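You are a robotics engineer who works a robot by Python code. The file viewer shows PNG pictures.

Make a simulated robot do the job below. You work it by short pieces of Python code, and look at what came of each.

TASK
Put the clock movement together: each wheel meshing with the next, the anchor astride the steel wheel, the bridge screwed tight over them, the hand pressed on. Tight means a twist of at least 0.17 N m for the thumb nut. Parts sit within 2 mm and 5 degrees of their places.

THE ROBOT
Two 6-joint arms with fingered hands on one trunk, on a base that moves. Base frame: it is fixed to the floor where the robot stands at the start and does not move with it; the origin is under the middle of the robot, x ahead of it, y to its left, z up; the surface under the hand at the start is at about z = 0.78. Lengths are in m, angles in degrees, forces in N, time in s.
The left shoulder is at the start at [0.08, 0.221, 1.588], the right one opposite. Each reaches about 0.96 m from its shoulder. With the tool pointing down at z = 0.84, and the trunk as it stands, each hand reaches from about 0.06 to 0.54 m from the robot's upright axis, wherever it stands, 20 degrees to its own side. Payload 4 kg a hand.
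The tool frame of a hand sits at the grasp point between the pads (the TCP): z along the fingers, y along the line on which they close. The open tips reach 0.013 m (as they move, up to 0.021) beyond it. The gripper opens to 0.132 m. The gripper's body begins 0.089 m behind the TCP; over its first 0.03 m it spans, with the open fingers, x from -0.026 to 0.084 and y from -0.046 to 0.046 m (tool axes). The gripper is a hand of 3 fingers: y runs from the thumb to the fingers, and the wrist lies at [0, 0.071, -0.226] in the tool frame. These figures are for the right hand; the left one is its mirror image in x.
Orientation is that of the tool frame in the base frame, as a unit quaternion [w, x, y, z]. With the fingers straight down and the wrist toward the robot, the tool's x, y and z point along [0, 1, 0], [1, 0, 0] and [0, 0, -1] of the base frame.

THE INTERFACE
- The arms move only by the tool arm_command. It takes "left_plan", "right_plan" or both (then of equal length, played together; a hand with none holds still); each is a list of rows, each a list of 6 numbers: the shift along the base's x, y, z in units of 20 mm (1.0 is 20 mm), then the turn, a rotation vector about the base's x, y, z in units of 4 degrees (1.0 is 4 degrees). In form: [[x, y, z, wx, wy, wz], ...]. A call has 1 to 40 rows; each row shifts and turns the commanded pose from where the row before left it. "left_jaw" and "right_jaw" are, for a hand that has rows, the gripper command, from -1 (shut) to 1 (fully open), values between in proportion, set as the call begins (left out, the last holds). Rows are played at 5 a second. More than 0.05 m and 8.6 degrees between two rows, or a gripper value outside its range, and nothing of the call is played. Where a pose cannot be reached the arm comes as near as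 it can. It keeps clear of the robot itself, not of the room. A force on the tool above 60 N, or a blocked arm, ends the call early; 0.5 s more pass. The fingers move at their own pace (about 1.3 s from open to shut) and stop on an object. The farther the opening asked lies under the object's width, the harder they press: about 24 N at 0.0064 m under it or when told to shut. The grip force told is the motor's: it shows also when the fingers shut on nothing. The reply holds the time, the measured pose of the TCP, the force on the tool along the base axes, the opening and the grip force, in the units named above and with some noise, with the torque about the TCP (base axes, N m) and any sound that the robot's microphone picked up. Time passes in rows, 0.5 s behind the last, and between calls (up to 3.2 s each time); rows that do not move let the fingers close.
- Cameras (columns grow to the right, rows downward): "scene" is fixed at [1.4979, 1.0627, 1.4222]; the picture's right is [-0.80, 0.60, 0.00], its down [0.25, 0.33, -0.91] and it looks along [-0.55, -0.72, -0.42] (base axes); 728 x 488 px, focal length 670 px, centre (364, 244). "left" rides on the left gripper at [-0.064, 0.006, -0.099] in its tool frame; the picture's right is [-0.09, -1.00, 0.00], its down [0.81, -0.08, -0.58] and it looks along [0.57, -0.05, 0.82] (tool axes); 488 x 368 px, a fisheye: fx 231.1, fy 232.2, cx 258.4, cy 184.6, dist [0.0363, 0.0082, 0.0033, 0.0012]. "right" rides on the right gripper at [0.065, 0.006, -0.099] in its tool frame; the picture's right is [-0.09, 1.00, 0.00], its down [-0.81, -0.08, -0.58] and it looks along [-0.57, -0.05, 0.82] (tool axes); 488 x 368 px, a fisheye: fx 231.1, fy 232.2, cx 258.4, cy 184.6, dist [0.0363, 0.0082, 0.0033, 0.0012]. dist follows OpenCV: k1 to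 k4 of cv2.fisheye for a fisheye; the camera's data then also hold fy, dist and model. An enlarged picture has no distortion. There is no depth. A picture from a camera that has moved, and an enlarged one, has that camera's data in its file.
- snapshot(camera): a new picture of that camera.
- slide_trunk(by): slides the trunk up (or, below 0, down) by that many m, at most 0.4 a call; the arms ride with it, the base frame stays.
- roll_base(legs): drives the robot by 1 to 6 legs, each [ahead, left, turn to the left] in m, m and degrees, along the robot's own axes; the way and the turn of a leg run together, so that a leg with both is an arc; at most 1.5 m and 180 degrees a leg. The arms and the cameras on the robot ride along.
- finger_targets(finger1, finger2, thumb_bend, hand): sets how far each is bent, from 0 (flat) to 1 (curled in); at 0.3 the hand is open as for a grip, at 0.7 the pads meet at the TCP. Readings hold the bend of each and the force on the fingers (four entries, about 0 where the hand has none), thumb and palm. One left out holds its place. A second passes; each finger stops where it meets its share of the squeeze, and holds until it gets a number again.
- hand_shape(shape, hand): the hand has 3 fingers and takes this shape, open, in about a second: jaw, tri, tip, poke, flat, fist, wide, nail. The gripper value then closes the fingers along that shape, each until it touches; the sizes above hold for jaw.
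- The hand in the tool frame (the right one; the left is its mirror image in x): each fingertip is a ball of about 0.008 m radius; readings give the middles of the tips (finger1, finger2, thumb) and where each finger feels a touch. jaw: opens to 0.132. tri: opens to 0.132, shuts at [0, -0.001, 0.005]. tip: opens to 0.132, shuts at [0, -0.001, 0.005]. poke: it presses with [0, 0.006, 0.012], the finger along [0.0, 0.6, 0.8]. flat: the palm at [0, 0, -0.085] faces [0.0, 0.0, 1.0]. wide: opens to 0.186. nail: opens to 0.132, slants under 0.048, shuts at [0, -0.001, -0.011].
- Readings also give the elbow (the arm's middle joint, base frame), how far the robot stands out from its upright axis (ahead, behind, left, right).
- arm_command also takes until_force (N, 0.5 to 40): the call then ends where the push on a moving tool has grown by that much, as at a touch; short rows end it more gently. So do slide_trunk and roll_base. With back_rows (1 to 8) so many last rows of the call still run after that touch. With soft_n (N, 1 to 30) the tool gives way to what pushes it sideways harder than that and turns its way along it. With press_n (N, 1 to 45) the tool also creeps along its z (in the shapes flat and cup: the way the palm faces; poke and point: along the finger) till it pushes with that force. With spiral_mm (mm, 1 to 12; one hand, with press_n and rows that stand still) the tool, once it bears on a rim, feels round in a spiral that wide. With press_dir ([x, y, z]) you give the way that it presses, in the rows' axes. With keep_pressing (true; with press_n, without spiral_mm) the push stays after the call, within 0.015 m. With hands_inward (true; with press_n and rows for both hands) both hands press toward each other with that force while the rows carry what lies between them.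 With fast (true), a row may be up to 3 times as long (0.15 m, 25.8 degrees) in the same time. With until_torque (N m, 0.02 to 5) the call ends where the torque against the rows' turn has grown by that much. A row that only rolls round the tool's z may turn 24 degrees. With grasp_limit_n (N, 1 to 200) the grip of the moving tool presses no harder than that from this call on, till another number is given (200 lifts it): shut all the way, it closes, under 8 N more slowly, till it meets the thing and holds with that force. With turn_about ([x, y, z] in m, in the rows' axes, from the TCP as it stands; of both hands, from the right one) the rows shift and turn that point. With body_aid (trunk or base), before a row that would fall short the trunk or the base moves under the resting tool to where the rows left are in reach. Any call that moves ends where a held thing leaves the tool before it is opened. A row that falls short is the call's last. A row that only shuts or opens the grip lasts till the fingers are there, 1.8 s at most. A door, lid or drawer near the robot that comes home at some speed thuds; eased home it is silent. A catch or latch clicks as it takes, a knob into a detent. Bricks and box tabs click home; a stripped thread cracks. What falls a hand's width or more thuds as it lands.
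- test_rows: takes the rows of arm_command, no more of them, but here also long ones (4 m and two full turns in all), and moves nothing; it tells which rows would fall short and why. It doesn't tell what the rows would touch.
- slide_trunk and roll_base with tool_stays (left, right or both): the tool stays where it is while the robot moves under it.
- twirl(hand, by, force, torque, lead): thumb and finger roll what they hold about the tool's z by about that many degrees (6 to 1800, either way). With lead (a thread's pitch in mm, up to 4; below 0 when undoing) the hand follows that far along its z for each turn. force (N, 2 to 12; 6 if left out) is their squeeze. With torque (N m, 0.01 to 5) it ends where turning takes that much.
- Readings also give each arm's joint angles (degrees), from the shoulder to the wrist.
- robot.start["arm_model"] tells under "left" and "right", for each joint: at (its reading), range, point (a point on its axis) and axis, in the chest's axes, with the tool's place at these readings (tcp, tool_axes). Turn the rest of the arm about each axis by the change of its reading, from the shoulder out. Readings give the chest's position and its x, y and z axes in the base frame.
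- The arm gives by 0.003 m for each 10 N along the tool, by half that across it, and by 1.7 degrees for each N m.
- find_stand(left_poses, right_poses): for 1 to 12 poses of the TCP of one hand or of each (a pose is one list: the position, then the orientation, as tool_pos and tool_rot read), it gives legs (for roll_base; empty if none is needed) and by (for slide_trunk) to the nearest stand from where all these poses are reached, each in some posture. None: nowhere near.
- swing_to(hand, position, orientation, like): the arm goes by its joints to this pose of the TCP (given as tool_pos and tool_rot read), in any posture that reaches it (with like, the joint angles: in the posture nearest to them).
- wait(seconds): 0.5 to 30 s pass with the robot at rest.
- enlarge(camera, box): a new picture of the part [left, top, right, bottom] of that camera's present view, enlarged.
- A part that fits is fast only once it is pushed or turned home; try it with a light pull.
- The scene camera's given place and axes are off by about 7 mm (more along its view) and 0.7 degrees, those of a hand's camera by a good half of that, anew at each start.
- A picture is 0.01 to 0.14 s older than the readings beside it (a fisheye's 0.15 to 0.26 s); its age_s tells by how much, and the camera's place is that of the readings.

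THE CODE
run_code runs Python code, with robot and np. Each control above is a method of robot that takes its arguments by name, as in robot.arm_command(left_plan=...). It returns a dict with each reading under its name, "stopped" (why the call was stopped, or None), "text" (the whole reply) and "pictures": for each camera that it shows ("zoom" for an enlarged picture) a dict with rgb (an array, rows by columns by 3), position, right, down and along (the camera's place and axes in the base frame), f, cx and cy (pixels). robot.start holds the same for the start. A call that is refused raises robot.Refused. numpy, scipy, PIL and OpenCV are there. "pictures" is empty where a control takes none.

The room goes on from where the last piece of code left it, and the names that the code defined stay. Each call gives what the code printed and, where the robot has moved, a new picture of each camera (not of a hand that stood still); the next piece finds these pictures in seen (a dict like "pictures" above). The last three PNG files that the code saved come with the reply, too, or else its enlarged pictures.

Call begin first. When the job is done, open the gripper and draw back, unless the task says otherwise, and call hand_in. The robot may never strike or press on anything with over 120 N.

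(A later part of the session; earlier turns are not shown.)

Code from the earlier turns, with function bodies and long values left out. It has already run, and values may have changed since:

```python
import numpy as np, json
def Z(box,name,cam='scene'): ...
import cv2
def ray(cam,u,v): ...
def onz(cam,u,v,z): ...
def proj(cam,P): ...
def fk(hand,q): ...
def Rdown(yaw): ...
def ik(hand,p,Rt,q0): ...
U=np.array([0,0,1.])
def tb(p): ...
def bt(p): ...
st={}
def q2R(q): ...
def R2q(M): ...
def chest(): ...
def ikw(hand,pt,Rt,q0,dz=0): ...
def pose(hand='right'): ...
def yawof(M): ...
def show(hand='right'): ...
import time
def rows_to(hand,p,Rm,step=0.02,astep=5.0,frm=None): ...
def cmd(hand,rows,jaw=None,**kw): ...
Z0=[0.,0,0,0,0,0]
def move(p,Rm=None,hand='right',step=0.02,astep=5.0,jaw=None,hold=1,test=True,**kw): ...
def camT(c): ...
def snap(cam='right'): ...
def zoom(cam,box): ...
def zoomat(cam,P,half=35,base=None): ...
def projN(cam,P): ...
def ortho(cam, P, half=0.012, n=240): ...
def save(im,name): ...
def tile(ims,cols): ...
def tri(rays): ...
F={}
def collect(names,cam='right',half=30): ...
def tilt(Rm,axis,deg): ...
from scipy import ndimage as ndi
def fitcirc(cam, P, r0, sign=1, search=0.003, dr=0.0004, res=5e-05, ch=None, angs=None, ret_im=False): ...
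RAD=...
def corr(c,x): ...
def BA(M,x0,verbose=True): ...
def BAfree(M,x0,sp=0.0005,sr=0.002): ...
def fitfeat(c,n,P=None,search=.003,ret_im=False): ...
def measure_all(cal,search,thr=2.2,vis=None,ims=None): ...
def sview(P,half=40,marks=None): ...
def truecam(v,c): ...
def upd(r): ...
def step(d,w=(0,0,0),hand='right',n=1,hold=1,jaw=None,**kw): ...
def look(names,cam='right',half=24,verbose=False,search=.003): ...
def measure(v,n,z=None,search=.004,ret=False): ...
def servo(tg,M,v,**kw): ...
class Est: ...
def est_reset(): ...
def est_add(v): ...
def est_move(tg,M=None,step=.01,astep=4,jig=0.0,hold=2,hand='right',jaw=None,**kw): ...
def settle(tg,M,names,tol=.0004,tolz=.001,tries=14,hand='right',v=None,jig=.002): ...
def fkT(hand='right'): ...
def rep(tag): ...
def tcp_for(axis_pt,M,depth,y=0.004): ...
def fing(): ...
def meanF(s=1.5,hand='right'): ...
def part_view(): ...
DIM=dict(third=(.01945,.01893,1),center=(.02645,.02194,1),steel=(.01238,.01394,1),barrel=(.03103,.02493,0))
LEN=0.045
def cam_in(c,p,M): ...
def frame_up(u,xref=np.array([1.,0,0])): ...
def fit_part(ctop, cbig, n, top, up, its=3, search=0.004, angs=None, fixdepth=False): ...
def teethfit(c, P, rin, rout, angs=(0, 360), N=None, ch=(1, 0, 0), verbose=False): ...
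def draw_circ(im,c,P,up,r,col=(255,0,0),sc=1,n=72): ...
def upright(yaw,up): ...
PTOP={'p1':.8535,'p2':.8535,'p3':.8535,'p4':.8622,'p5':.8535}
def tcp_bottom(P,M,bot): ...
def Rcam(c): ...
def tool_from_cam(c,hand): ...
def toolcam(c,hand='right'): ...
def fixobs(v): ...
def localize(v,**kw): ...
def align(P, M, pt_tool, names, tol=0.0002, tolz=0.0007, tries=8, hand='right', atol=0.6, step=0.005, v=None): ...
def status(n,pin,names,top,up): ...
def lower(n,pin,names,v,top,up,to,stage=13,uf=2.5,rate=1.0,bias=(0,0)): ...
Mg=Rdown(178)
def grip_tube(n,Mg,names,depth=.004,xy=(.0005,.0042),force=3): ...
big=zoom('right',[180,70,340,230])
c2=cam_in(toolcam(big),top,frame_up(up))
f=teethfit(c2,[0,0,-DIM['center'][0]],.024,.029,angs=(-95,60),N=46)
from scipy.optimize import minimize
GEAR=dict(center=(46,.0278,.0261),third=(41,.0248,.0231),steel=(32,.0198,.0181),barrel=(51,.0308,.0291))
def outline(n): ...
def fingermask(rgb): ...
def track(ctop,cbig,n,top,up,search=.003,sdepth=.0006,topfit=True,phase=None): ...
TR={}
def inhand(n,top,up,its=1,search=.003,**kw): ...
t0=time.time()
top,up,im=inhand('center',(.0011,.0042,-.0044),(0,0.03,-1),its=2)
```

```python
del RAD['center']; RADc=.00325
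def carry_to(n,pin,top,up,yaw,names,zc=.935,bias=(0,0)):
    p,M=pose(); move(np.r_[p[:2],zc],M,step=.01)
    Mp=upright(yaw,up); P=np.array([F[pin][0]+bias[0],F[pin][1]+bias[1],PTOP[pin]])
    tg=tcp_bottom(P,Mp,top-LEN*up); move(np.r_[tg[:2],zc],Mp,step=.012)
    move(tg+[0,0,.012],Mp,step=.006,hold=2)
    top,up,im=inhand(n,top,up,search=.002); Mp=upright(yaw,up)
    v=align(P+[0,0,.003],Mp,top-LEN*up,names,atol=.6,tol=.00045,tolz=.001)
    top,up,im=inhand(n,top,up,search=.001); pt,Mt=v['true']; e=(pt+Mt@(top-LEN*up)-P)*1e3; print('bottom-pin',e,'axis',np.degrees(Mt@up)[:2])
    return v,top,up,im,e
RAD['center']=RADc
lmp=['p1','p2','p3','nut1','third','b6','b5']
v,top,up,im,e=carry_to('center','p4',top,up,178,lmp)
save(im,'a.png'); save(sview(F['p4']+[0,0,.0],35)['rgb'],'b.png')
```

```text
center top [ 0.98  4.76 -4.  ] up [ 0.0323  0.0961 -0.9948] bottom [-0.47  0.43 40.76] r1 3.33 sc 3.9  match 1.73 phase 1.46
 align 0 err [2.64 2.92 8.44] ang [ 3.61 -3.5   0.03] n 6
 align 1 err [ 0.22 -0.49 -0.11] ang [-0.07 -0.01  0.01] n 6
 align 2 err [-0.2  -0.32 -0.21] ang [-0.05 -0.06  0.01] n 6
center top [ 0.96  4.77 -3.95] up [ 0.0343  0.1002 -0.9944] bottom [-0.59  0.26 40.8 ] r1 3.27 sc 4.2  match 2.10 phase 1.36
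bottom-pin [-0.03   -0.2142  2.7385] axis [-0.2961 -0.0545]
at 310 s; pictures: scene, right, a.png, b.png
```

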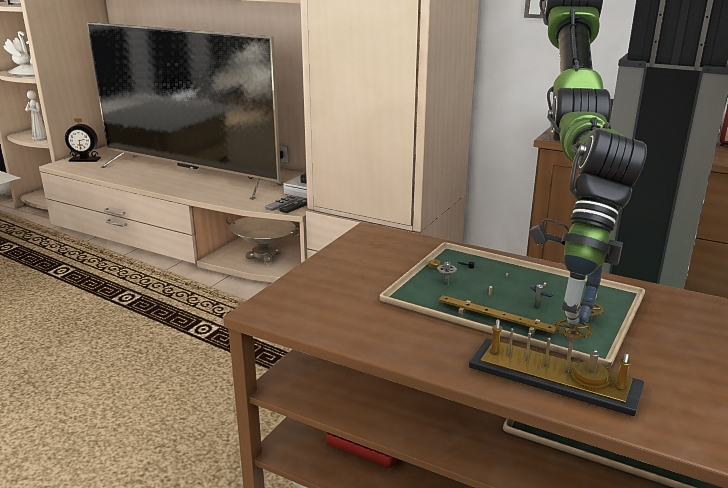

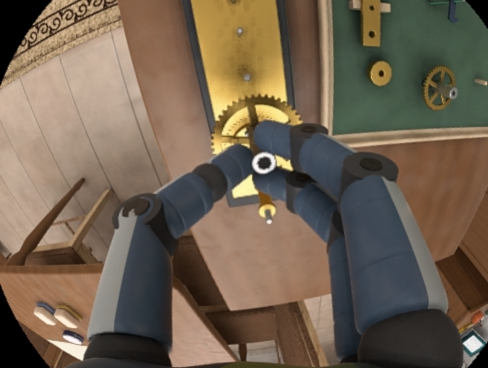

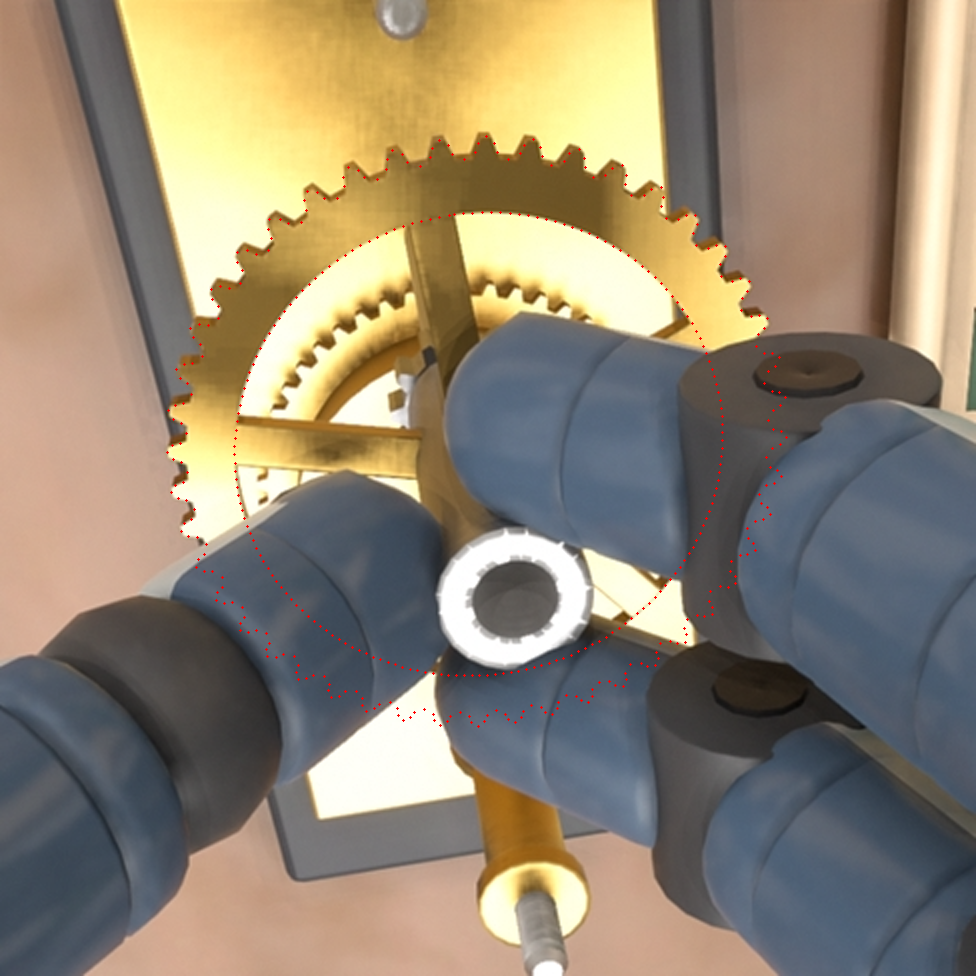

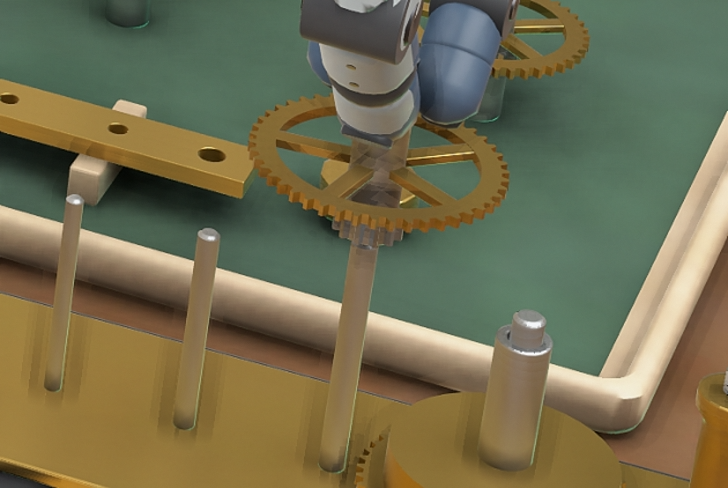

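```python
def status(n,pin,names,top,up):
    v=look(names); pt,Mt=v['true']; P=np.array([F[pin][0],F[pin][1],PTOP[pin]])
    hidden=(pt+Mt@top-P)[2]<0.0005
    if hidden:  # the pin stands out of the bore: the axis is the pin's
        top=Mt.T@(np.r_[P[:2],(pt+Mt@top)[2]]-pt); up=Mt.T@U
    t,u,im=inhand(n,top,up,search=.0015,topfit=not hidden)
    print('  bottom-pin',((pt+Mt@(t-LEN*u)-P)*1e3).round(2),'top-pin',((pt+Mt@t-P)*1e3).round(2),'top z %.4f'%(pt+Mt@t)[2],'axis',np.degrees(Mt@u)[:2].round(2),'F',meanF(1.0).round(2))
    return v,t,u,im
step([0,0,-7],n=12,hold=1,until_force=2.5)
v,top,up,im=status('center','p4',lmp,top,up)
pt,Mt=v['true']
if (pt+Mt@(top-LEN*up))[2]<PTOP['p4']-.002:
    v,top,up=lower('center','p4',lmp,v,top,up,-44)
fing(); save(sview(F['p4']-[0,0,.035],30)['rgb'],'b.png')
```

```text
center top [ 0.95  4.8  -3.96] up [ 0.0334  0.1044 -0.994 ] bottom [-0.55  0.1  40.77] r1 3.27 sc 4.5  match 2.09 phase 1.28
  bottom-pin [-0.1   0.24 -3.65] top-pin [-0.52  0.23 41.35] top z 0.9035 axis [-0.52 -0.  ] F [ 0.11 -0.18 -0.08]
center top [ 0.91  4.79 -4.05] up [ 0.0168  0.1    -0.9948] bottom [ 0.16  0.29 40.72] r1 3.26 sc 4.2  match 1.99 phase 1.29
  bottom-pin [  0.29   0.14 -16.39] top-pin [ 0.1   0.87 28.61] top z 0.8908 axis [-0.24  0.94] F [ 0.13 -0.25 -0.11]
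center top [ 0.96  4.86 -3.93] up [ 0.0435  0.1153 -0.9924] bottom [-1.   -0.33 40.73] r1 3.29 sc 3.8  match 1.95 phase 0.86
  bottom-pin [  0.37   0.16 -29.15] top-pin [-0.53 -0.31 15.84] top z 0.8780 axis [-1.15 -0.59] F [-0.07  0.11 -0.49]
center top [ 0.99  4.64 -3.9 ] up [ 0.0345  0.1021 -0.9942] bottom [-0.56  0.04 40.84] r1 3.29 sc 3.3  match 1.61 phase 1.19
  bottom-pin [  0.14   0.46 -42.39] top-pin [-0.12  0.43  2.61] top z 0.8648 axis [-0.33 -0.03] F [ 0.08 -0.96 -0.14]
center top [ 0.84  4.69 -3.73] up [ 0.0305  0.1012 -0.9944] bottom [-0.54  0.13 41.02] r1 3.28 sc 4.0  match 1.64 phase 1.10
  bottom-pin [  0.17   0.42 -44.17] top-pin [-0.03  0.57  0.83] top z 0.8630 axis [-0.26  0.19] F [-0.06  0.01 -0.14]
gap 0.0004 grip 2.8 tips [[11.9, 8.2, 5.3], [-12.4, 4.0, 4.9], [0.1, -9.2, 4.1]] F [3.5, 2.5, 0.0, 0.1, 3.5, 0.0] touch [[6.5, 5.1, 5.3], [-5.6, 4.0, 4.4], [0.8, -1.1, 6.0]]
at 328 s; pictures: scene, right, b.png
```

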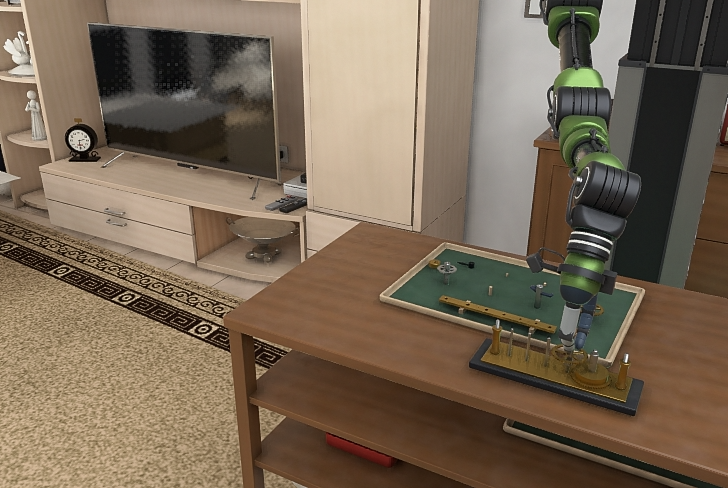

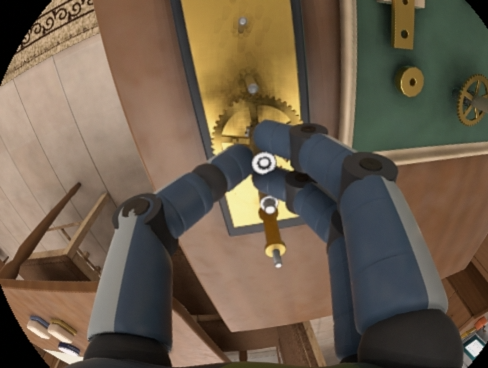

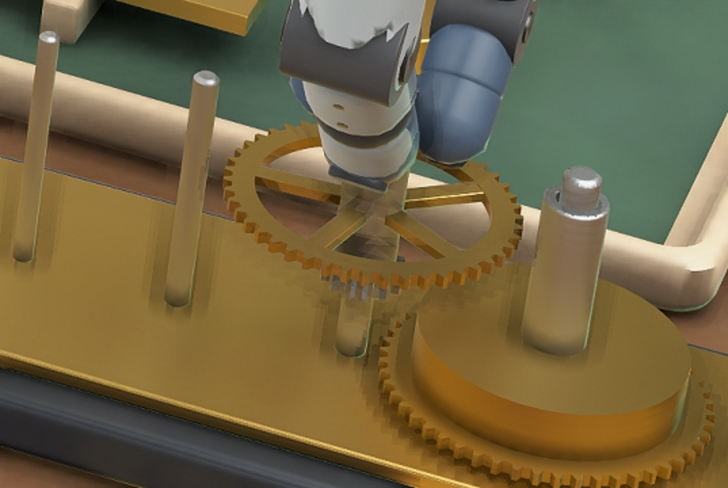

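```python
step([0,-.3,-10],n=10,hold=1,until_force=2.5)
v,top,up,im=status('center','p4',lmp,top,up)
pt,Mt=v['true']; dz=(0.8470-(pt+Mt@top)[2])*1e3; print(dz)
step([0,0,dz],n=12,hold=1,until_force=2.0)
v,top,up,im=status('center','p4',lmp,top,up); print(v['true'][0])
fing(); save(im,'a.png'); save(sview(F['p4']-[0,0,.045],25)['rgb'],'b.png')
```

```text
center top [ 1.37  4.67 -3.75] up [ 0.057   0.0956 -0.9938] bottom [-1.19  0.36 40.97] r1 0.00 sc 0.0  match 1.36 phase 0.69
  bottom-pin [ -0.06   1.01 -54.19] top-pin [ 0.   -0.02 -9.2 ] top z 0.8530 axis [ 0.08 -1.31] F [-0.06 -0.39  0.11]
-6.000766423877257
center top [ 1.39  4.91 -3.89] up [ 0.055   0.1042 -0.993 ] bottom [-1.08  0.22 40.79] r1 0.00 sc 0.0  match 1.36 phase 0.31
  bottom-pin [  0.4    0.86 -60.07] top-pin [  0.01  -0.09 -15.08] top z 0.8471 axis [-0.5  -1.21] F [-0.06 -1.4   0.7 ]
[0.8706 0.2088 0.8427]
gap 0.0004 grip 3.0 tips [[11.9, 8.2, 5.3], [-12.4, 4.0, 4.9], [0.1, -9.2, 4.1]] F [4.4, 2.0, 0.0, 0.0, 3.6, 0.0] touch [[5.1, 5.6, 5.8], [-5.3, 4.1, 4.9], [0.5, -2.3, 4.9]]
at 335 s; pictures: scene, right, a.png, b.png
```

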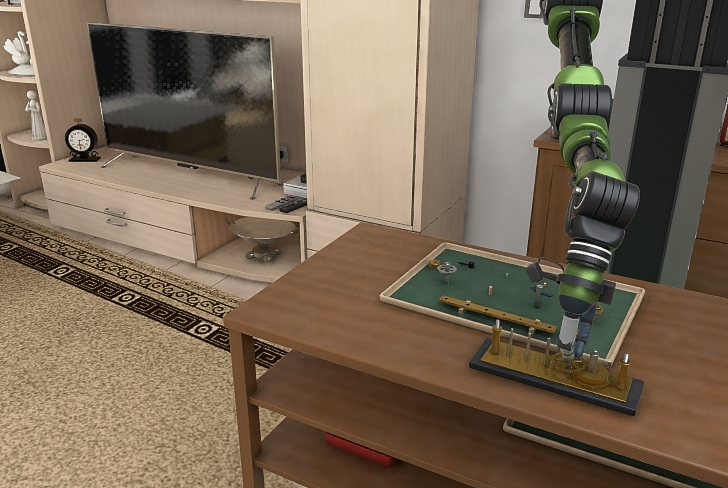

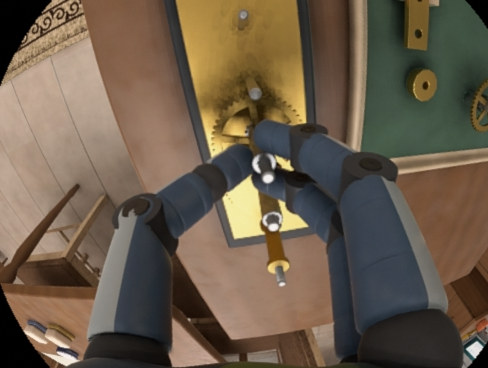

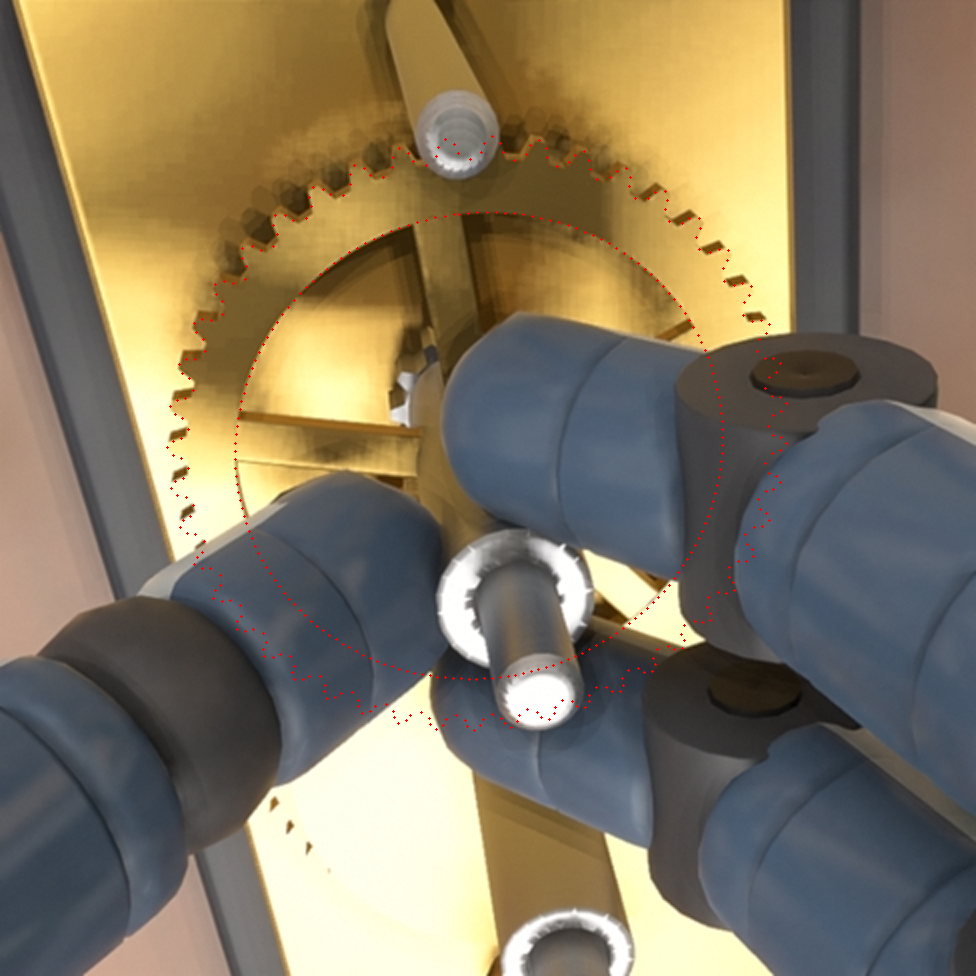

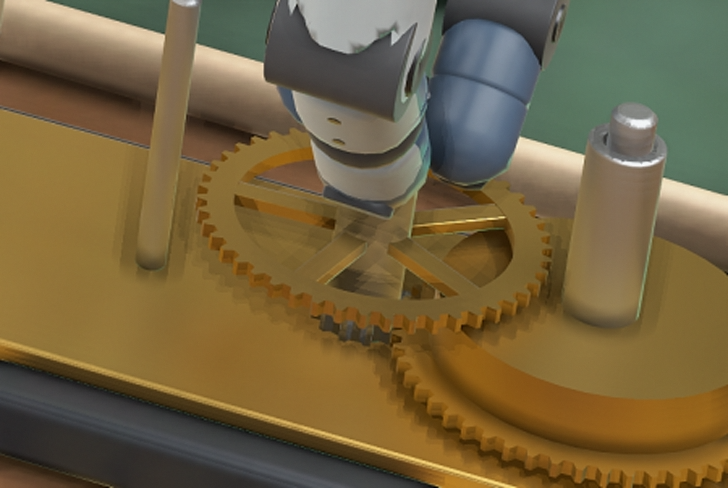

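```python
r=cmd('right',[Z0]*6,jaw=-0.6); fing(); show()
step([0,0,55],n=11,hold=2); show()
def seatview(pins,half=35,mid=None,name='b.png',ztop=.8473):
    z=sview(mid if mid is not None else np.mean([F[p] for p in pins],0)-[0,0,.025],half); im=cv2.resize(z['rgb'],None,fx=1.6,fy=1.6,interpolation=cv2.INTER_CUBIC)
    for p in pins: draw_circ(im,z,np.r_[F[p][:2],ztop],U,.0058,sc=1.6,n=14)
    save(im,name)
seatview(['p4','p5'])
v=collect(['p1','p2','p3','sB','nut1','third','b6'],half=24); localize(v)
zz=truecam(v,zoom('right',[190,50,330,190]))
t,u,im=track(zz,zz,'center',np.r_[F['p4'][:2],.8473],U,search=.0007,topfit=False,sdepth=.002); save(im,'a.png')
```

```text
gap 0.0279 grip 0.1 tips [[12.2, 21.3, 5.2], [-11.6, 21.9, 5.0], [-0.5, -22.9, 3.9]] F [0.0, 0.0, 0.1, 0.0, 0.1, 0.1] touch [[5.1, 5.6, 5.8], [-5.3, 4.1, 4.9], [0.5, -2.3, 4.9]]
right t 336.7 pos [0.8711 0.2091 0.8429] yaw 177.92 z [-0.0951 -0.0286 -0.9951] F [-0.2 -0.  -1.3] M [ 0.01 -0.    0.  ] gap 0.0279 grip 0.1 stop None
right t 339.4 pos [0.8694 0.2079 0.8972] yaw 177.92 z [-0.0951 -0.0286 -0.9951] F [-0.2  0.2  0.2] M [-0.01 -0.03 -0.01] gap 0.0279 grip 0.0 stop None
loc [-0.02 -0.26 -0.71] [ 0.07 -0.01 -0.09] {'p2': 0.04, 'p3': 0.05, 'sB': 0.01, 'nut1': 0.07, 'third': 0.01, 'b6': 0.07}
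center top [866.03 208.01 846.78] up [ 0.0054 -0.0177  0.9998] bottom [865.79 208.81 801.78] r1 0.00 sc 0.0  match 2.94 phase 6.52
at 339 s; pictures: scene, right, b.png, a.png
```

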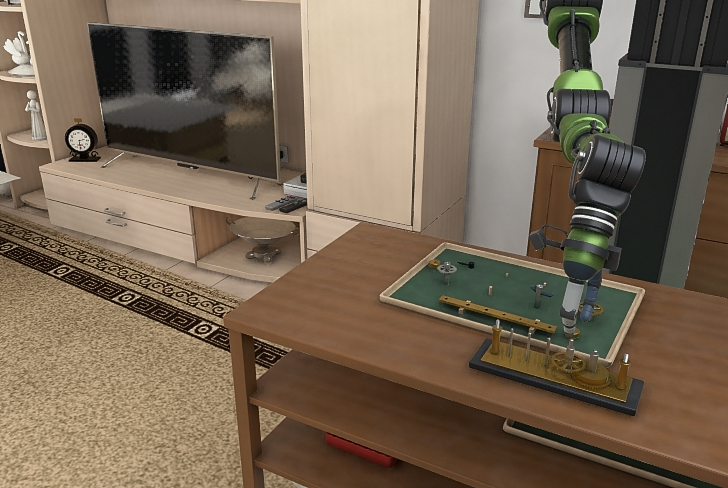

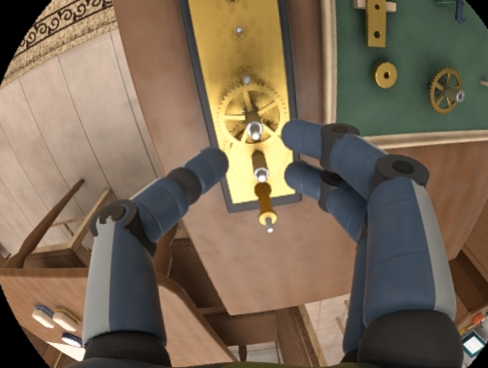

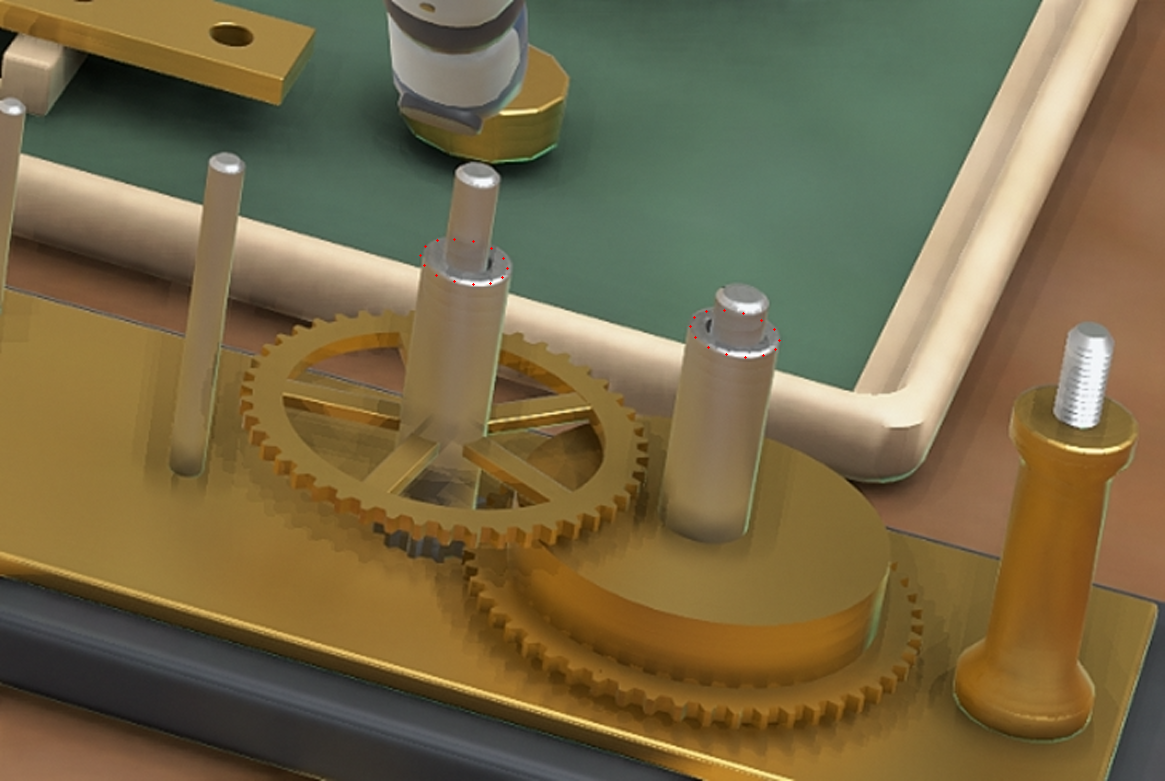

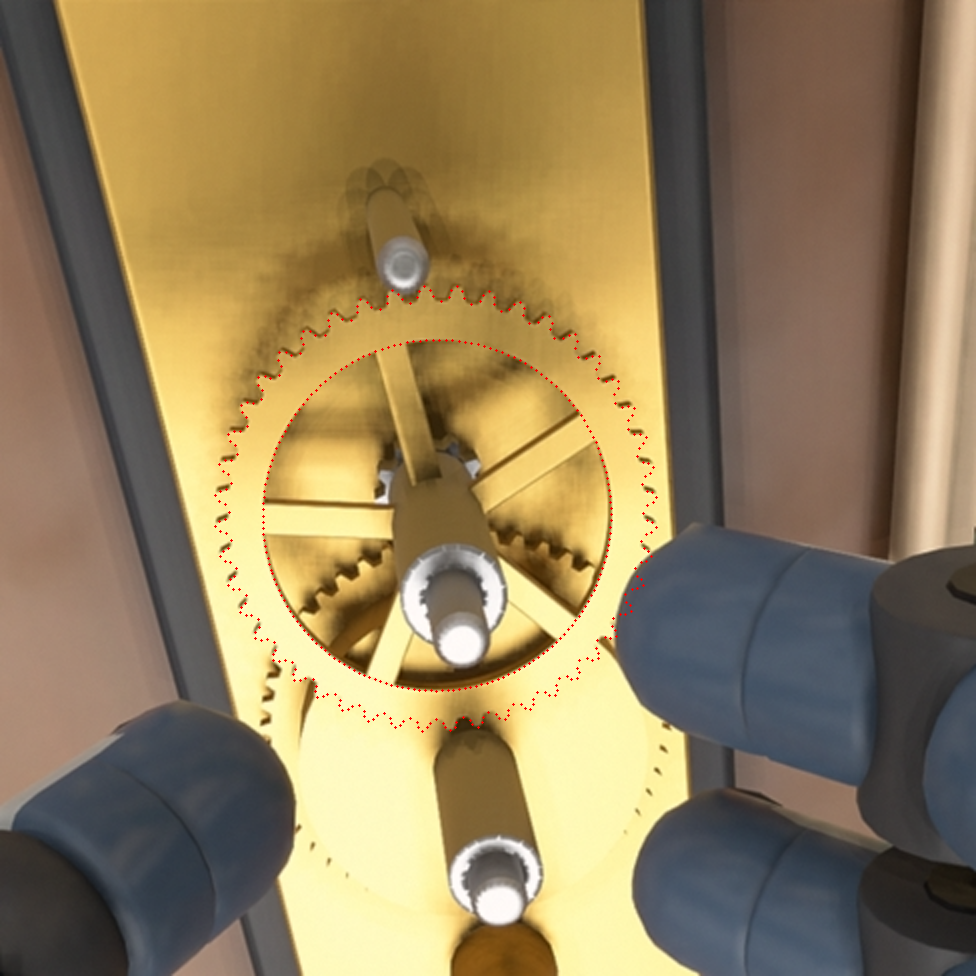

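```python
Mg=Rdown(178)
move([.80,.20,.92],Mg,jaw=-0.5,grasp_limit_n=200)
move(tcp_for(F['third'],Mg,0)+[0,0,.06],Mg); move(tcp_for(F['third'],Mg,0)+[0,0,.028],Mg,step=.008,hold=2)
lmc=['nut1','b6','b5','b4','anchor']
v=collect(lmc+['third'],half=24); localize(v,names=lmc)
C=measure(v,'third'); assert np.linalg.norm(C-F['third'])<.001
v=grip_tube('third',Mg,['third','anchor','nut1','b6'],depth=.003,xy=(.0006,.0043))
top,up,im=inhand('third',(.0007,.0045,-.003),(0,0,-1),search=.002)
step([0,0,12],n=10,hold=1,until_force=3); print(meanF()); fing()
step([0,0,23],n=8,hold=1,until_force=3); print(meanF()); fing()
top,up,im=inhand('third',top,up,its=2)
save(im,'a.png'); save(sview(F['third']+[0,0,-.005],30)['rgb'],'b.png')
```

```text
loc [0.85 0.39 0.83] [ 0.03 -0.03  0.11] {'nut1': 0.05, 'b6': 0.05, 'b5': 0.1, 'b4': 0.08}
third [0.6658 0.1991 0.8345] r 2.77 med 0.011 sc 4.4
 align 0 err [ 0.16  0.76 10.69] ang [ 0.34 -0.09 -0.04] n 3
 align 1 err [-0.28 -0.33 -0.84] ang [ 0.28 -0.04 -0.01] n 3
 align 0 err [-0.28 -0.33 21.16] ang [ 0.28 -0.04 -0.01] n 3
 align 1 err [-0.22  0.03  0.45] ang [ 0.3  -0.1  -0.04] n 3
gap 0.0138 grip 0.0 tips [[12.0, 14.6, 4.9], [-11.4, 15.0, 5.1], [-0.4, -16.2, 4.1]] F [0.0, 0.0, 0.0, 0.0, 0.0, 0.1] touch [[5.1, 5.6, 5.8], [-5.3, 4.1, 4.9], [0.5, -2.3, 4.9]]
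gap 0.0001 grip 3.7 tips [[12.8, 7.9, 6.0], [-12.4, 6.9, 5.3], [-0.2, -8.8, 4.0]] F [3.1, 1.8, 0.0, 0.0, 3.4, 0.0] touch [[6.7, 5.2, 6.0], [-4.7, 6.2, 4.8], [0.7, -1.7, 3.9]]
third top [ 0.56  4.25 -3.19] up [-0.0105  0.0208 -0.9997] bottom [ 1.03  3.32 41.79] r1 2.76 sc 4.2  match 2.10 phase 0.84
[-0.094  0.108 -0.49 ]
gap 0.0001 grip 2.8 tips [[12.8, 7.9, 6.0], [-12.4, 6.9, 5.3], [-0.2, -8.8, 4.0]] F [3.0, 1.8, 0.0, 0.0, 3.5, 0.0] touch [[6.0, 5.1, 5.3], [-5.1, 5.9, 5.3], [1.6, -1.9, 4.3]]
[-0.041  -0.0912 -0.17  ]
gap 0.0001 grip 3.2 tips [[12.8, 7.9, 6.0], [-12.4, 6.9, 5.3], [-0.2, -8.8, 4.0]] F [3.2, 2.0, 0.1, 0.0, 3.4, 0.0] touch [[6.0, 4.8, 4.4], [-5.0, 5.5, 5.0], [0.8, -2.4, 4.4]]
third top [ 0.57  4.37 -3.21] up [-0.0146  0.0356 -0.9993] bottom [ 1.23  2.77 41.76] r1 2.76 sc 4.3  match 1.66 phase 0.87
third top [ 0.57  4.37 -3.2 ] up [-0.0147  0.0357 -0.9993] bottom [ 1.23  2.77 41.76] r1 2.76 sc 4.3  match 1.66 phase 0.88
at 359 s; pictures: scene, right, a.png, b.png
```

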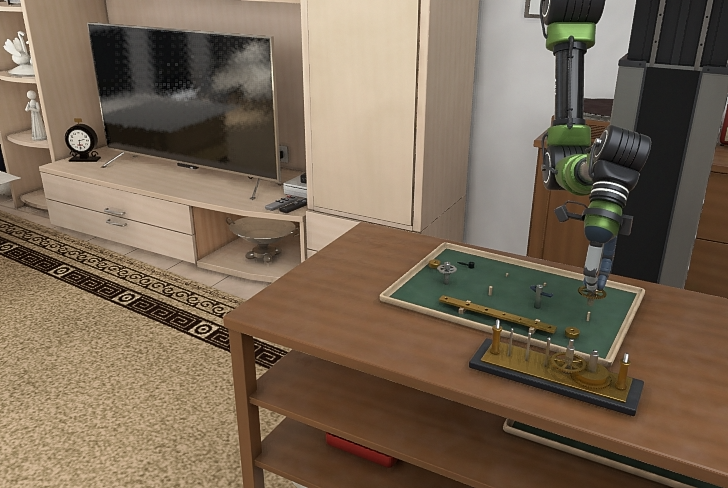

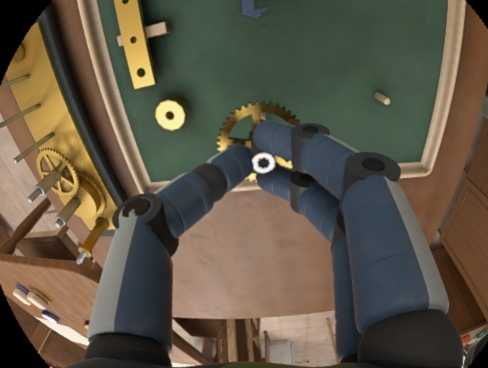

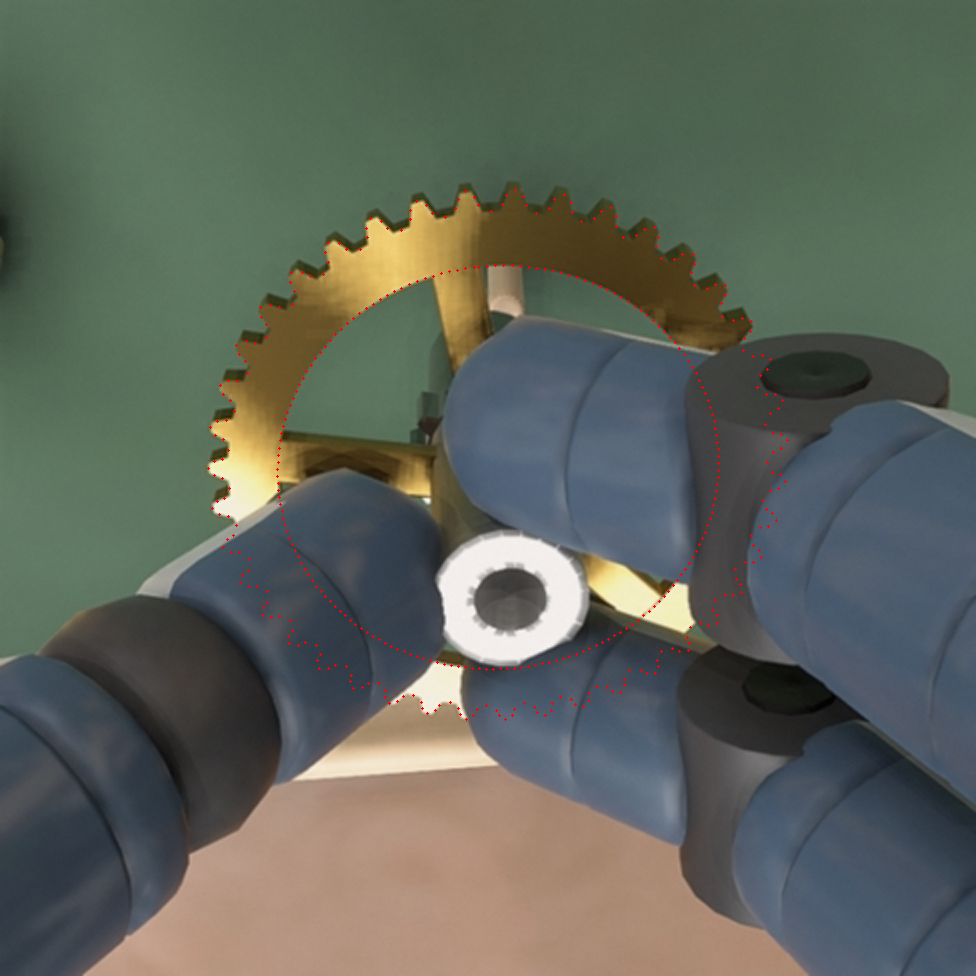

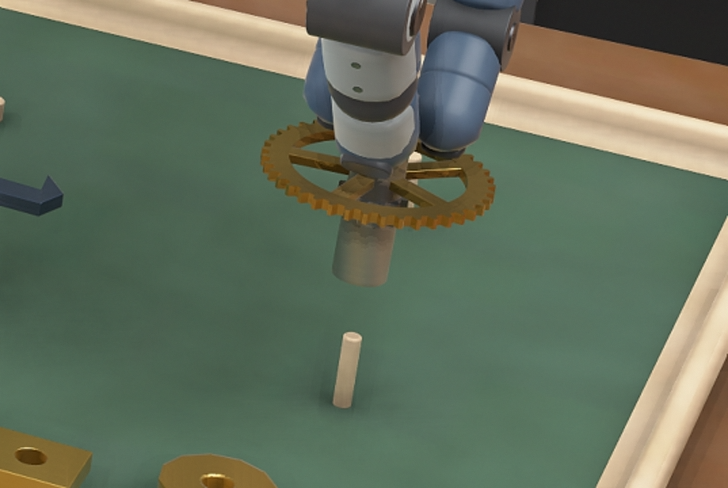

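```python
lmp=['sA','p1','p2','nut1','b6','b5','b4']
v,top,up,im,e=carry_to('third','p3',top,up,177,lmp)
if np.hypot(e[0],e[1])<.7:
    step([0,0,-7],n=12,hold=1,until_force=2.5)
    v,top,up,im=status('third','p3',lmp,top,up)
    pt,Mt=v['true']
    if (pt+Mt@(top-LEN*up))[2]<PTOP['p3']-.002:
        v,top,up=lower('third','p3',lmp,v,top,up,-29,bias=(0,-.0002))
save(im,'a.png'); save(sview(F['p3']-[0,0,.02],30)['rgb'],'b.png')
```

```text
third top [ 0.4   4.48 -2.93] up [-0.0192  0.0434 -0.9989] bottom [ 1.26  2.53 42.02] r1 2.77 sc 4.2  match 1.69 phase 0.81
 align 0 err [ 0.88 -0.08  8.36] ang [-0.45 -0.25  0.09] n 7
 align 1 err [ 0.24  1.3  -0.87] ang [-0.44 -0.29  0.13] n 7
 align 2 err [-0.48  0.01 -1.26] ang [-0.4  -0.35  0.11] n 7
 align 3 err [-0.8  -0.12 -0.34] ang [-0.41 -0.33  0.11] n 7
 align 4 err [-0.44 -0.33 -0.23] ang [-0.39 -0.33  0.12] n 7
 align 5 err [ 0.25 -0.05 -0.33] ang [-0.41 -0.33  0.12] n 7
third top [ 0.35  4.49 -2.85] up [-0.0216  0.043  -0.9988] bottom [ 1.32  2.55 42.1 ] r1 2.78 sc 4.4  match 1.77 phase 0.92
bottom-pin [ 0.2195 -0.1103  2.5907] axis [-0.2986  0.5429]
third top [ 0.35  4.51 -2.86] up [-0.0204  0.0452 -0.9988] bottom [ 1.26  2.48 42.09] r1 2.78 sc 4.7  match 1.73 phase 0.79
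  bottom-pin [ 0.04 -0.08 -4.37] top-pin [-0.27  0.3  40.63] top z 0.8941 axis [-0.39  0.49] F [-0.25  0.09 -0.49]
third top [ 0.26  4.46 -2.88] up [-0.0402  0.0261 -0.9989] bottom [ 2.07  3.29 42.07] r1 2.76 sc 4.3  match 1.95 phase 0.79
  bottom-pin [  0.22  -0.28 -15.92] top-pin [ 0.78  0.96 29.06] top z 0.8826 axis [0.71 1.58] F [ 0.05 -0.38 -0.29]
third top [ 0.49  4.58 -3.13] up [ 0.0067  0.0347 -0.9994] bottom [ 0.19  3.02 41.84] r1 2.82 sc 4.3  match 2.00 phase 0.48
  bottom-pin [  0.12   0.22 -28.73] top-pin [ 0.16 -0.66 16.26] top z 0.8698 axis [ 0.05 -1.13] F [ 0.11  0.77 -0.12]
at 382 s; pictures: scene, right, a.png, b.png
```

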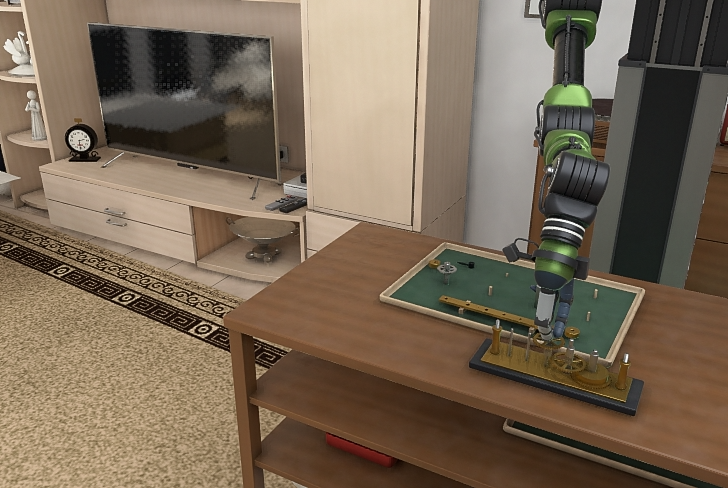

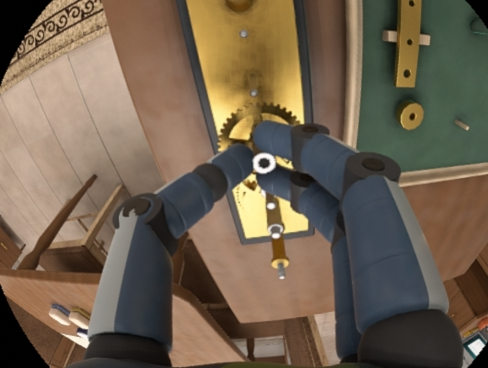

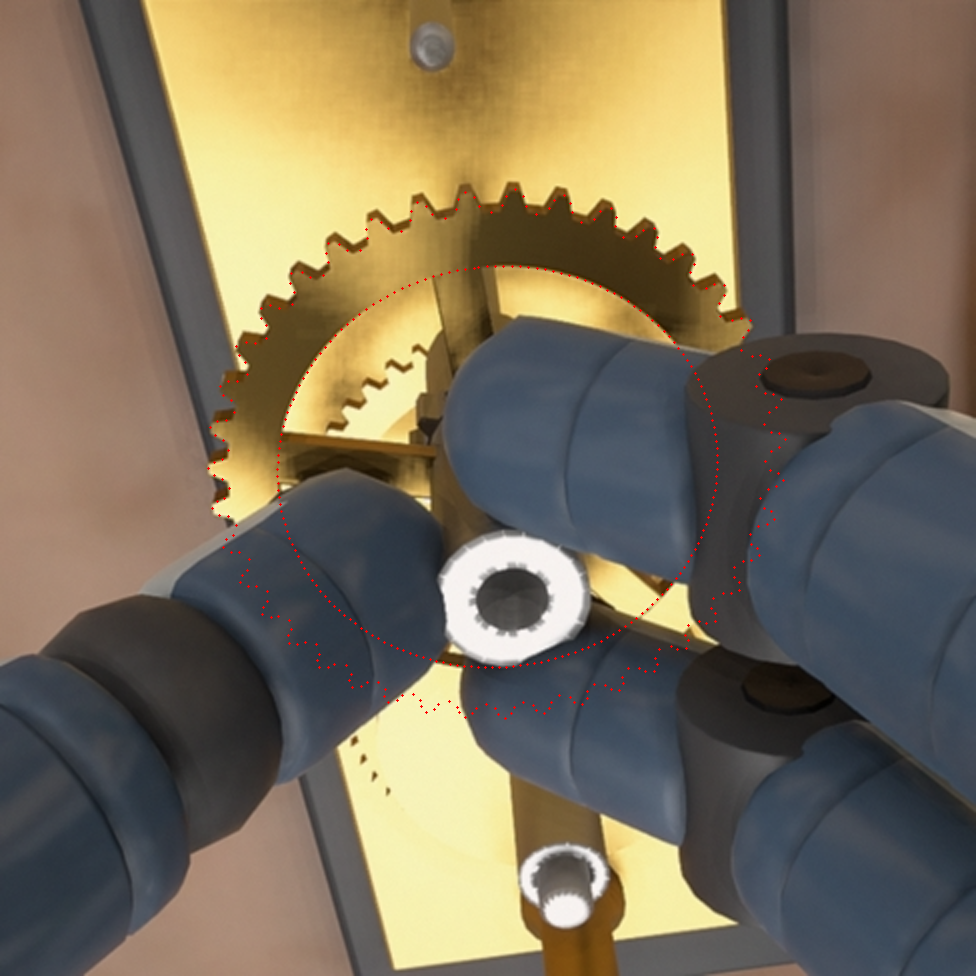

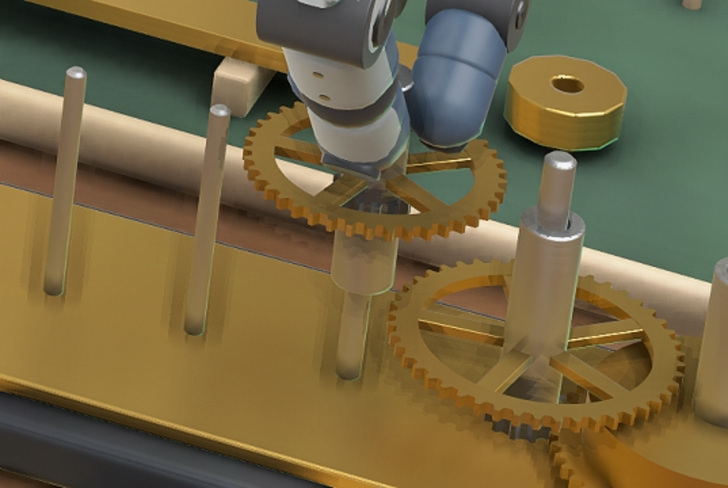

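```python
step([0,.3,-8],n=12,hold=1,until_force=2.0)
v,top,up,im=status('third','p3',lmp,top,up)
if not st['stopped']:
    pt,Mt=v['true']; e=(pt+Mt@top-F['p3'])*1e3
    step([-e[0]*.6,-e[1]*.6,-7],n=10,hold=1,until_force=2.0)
    v,top,up,im=status('third','p3',lmp,top,up)
    pt,Mt=v['true']; dz=(0.8470-(pt+Mt@top)[2])*1e3; print(dz)
    if dz>-9:
        step([0,0,dz],n=14,hold=1,until_force=2.0)
        v,top,up,im=status('third','p3',lmp,top,up); print(v['true'][0])
fing(); save(im,'a.png'); save(sview(F['p3']-[0,0,.025],25)['rgb'],'b.png')
```

```text
STOPPED stopped in row 13 (right hand): the force on the tool changed by as much as was asked; the commanded pose now lies on the row's line, as far along as the tool got
third top [ 0.38  4.37 -3.18] up [ 0.0022  0.0452 -0.999 ] bottom [ 0.28  2.34 41.78] r1 2.77 sc 4.3  match 1.83 phase 8.10
  bottom-pin [  0.24   0.21 -36.72] top-pin [-0.14 -0.44  8.28] top z 0.8618 axis [-0.48 -0.83] F [ 1.44  1.46 -0.55]
STOPPED stopped in row 9 (right hand): the force on the tool changed by as much as was asked; the commanded pose now lies on the row's line, as far along as the tool got
third top [ 0.25  4.48 -3.06] up [-0.0019  0.045  -0.999 ] bottom [ 0.34  2.45 41.9 ] r1 2.77 sc 3.4  match 1.69 phase -0.66
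  bottom-pin [  0.32   0.12 -40.99] top-pin [-0.05 -0.35  4.  ] top z 0.8575 axis [-0.48 -0.6 ] F [ 1.33  1.3  -0.76]
-10.503737954124293
gap 0.0001 grip 3.4 tips [[11.9, 7.6, 5.1], [-11.9, 5.9, 4.7], [-0.2, -8.8, 4.0]] F [2.7, 3.1, 0.0, 0.1, 3.7, 0.0] touch [[5.6, 4.1, 5.0], [-5.2, 6.4, 5.2], [1.1, -2.4, 3.7]]
at 390 s; pictures: scene, right, a.png, b.png
```

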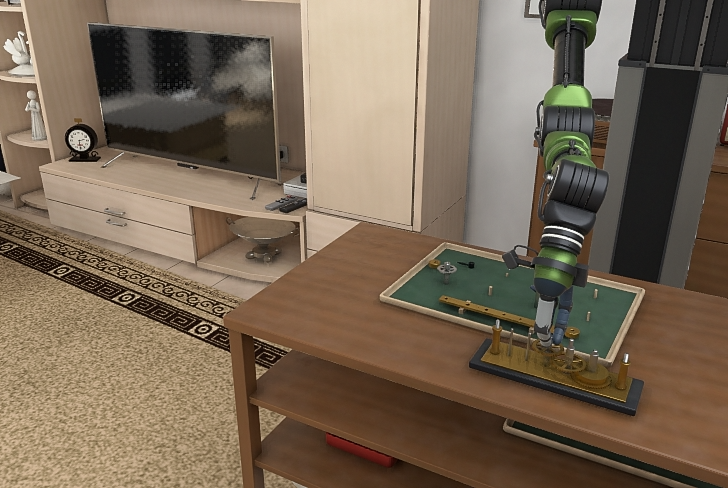

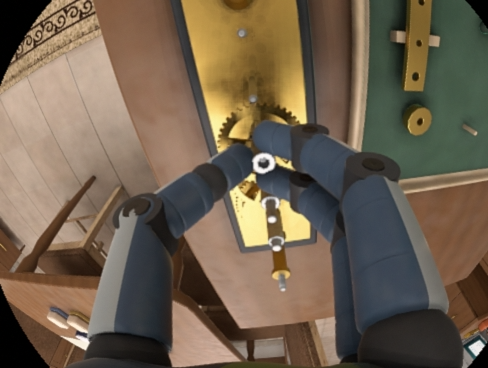

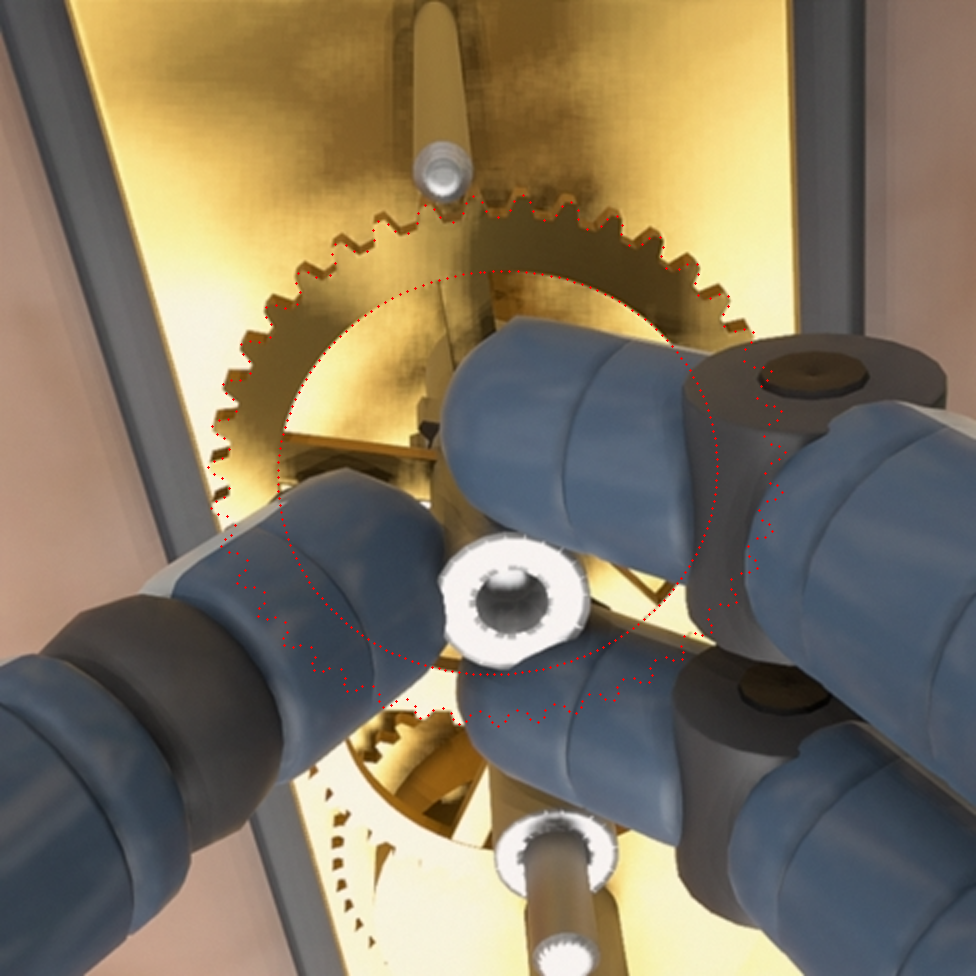

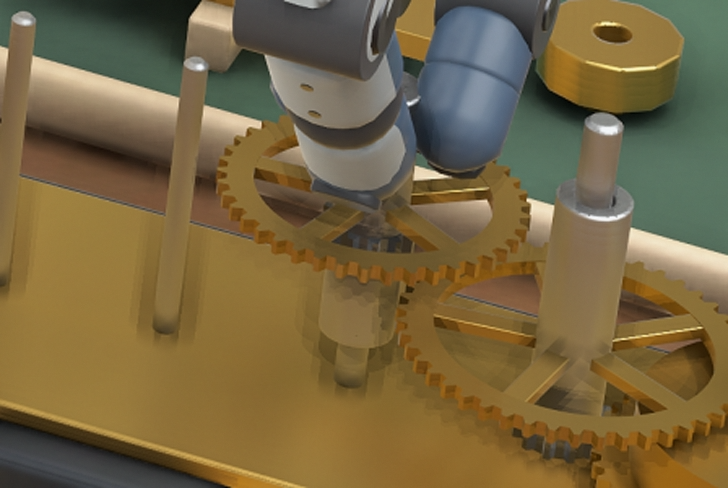

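```python
step([.4,.5,-5],n=7,hold=1,until_force=3.0)
v,top,up,im=status('third','p3',lmp,top,up)
pt,Mt=v['true']; dz=(0.8470-(pt+Mt@top)[2])*1e3; print(dz)
step([0,0,dz],n=12,hold=1,until_force=3.0)
v,top,up,im=status('third','p3',lmp,top,up); print(v['true'][0])
fing(); save(im,'a.png'); save(sview(F['p3']-[0,0,.025],25)['rgb'],'b.png')
```

```text
third top [ 0.36  4.42 -3.1 ] up [-0.0088  0.0347 -0.9994] bottom [ 0.76  2.86 41.87] r1 2.77 sc 4.1  match 1.57 phase -0.14
  bottom-pin [ -0.32   0.1  -44.19] top-pin [-0.22 -0.05  0.81] top z 0.8543 axis [ 0.12 -0.19] F [ 1.53 -0.08  0.15]
-7.312358987047518
third top [ 0.4   4.46 -3.21] up [-0.0072  0.0344 -0.9994] bottom [ 0.72  2.91 41.77] r1 0.00 sc 0.0  match 1.56 phase 0.13
  bottom-pin [ -0.1    0.19 -50.53] top-pin [-0.   -0.06 -5.54] top z 0.8480 axis [ 0.13 -0.33] F [ 0.44  0.9  -0.19]
[0.8705 0.1742 0.8446]
gap 0.0001 grip 2.7 tips [[11.9, 7.6, 5.1], [-11.9, 5.9, 4.7], [-0.2, -8.8, 4.0]] F [3.1, 3.2, 0.0, 0.0, 3.1, 0.0] touch [[6.3, 5.6, 4.6], [-5.7, 5.8, 5.0], [1.4, -1.5, 4.4]]
at 396 s; pictures: scene, right, a.png, b.png
```

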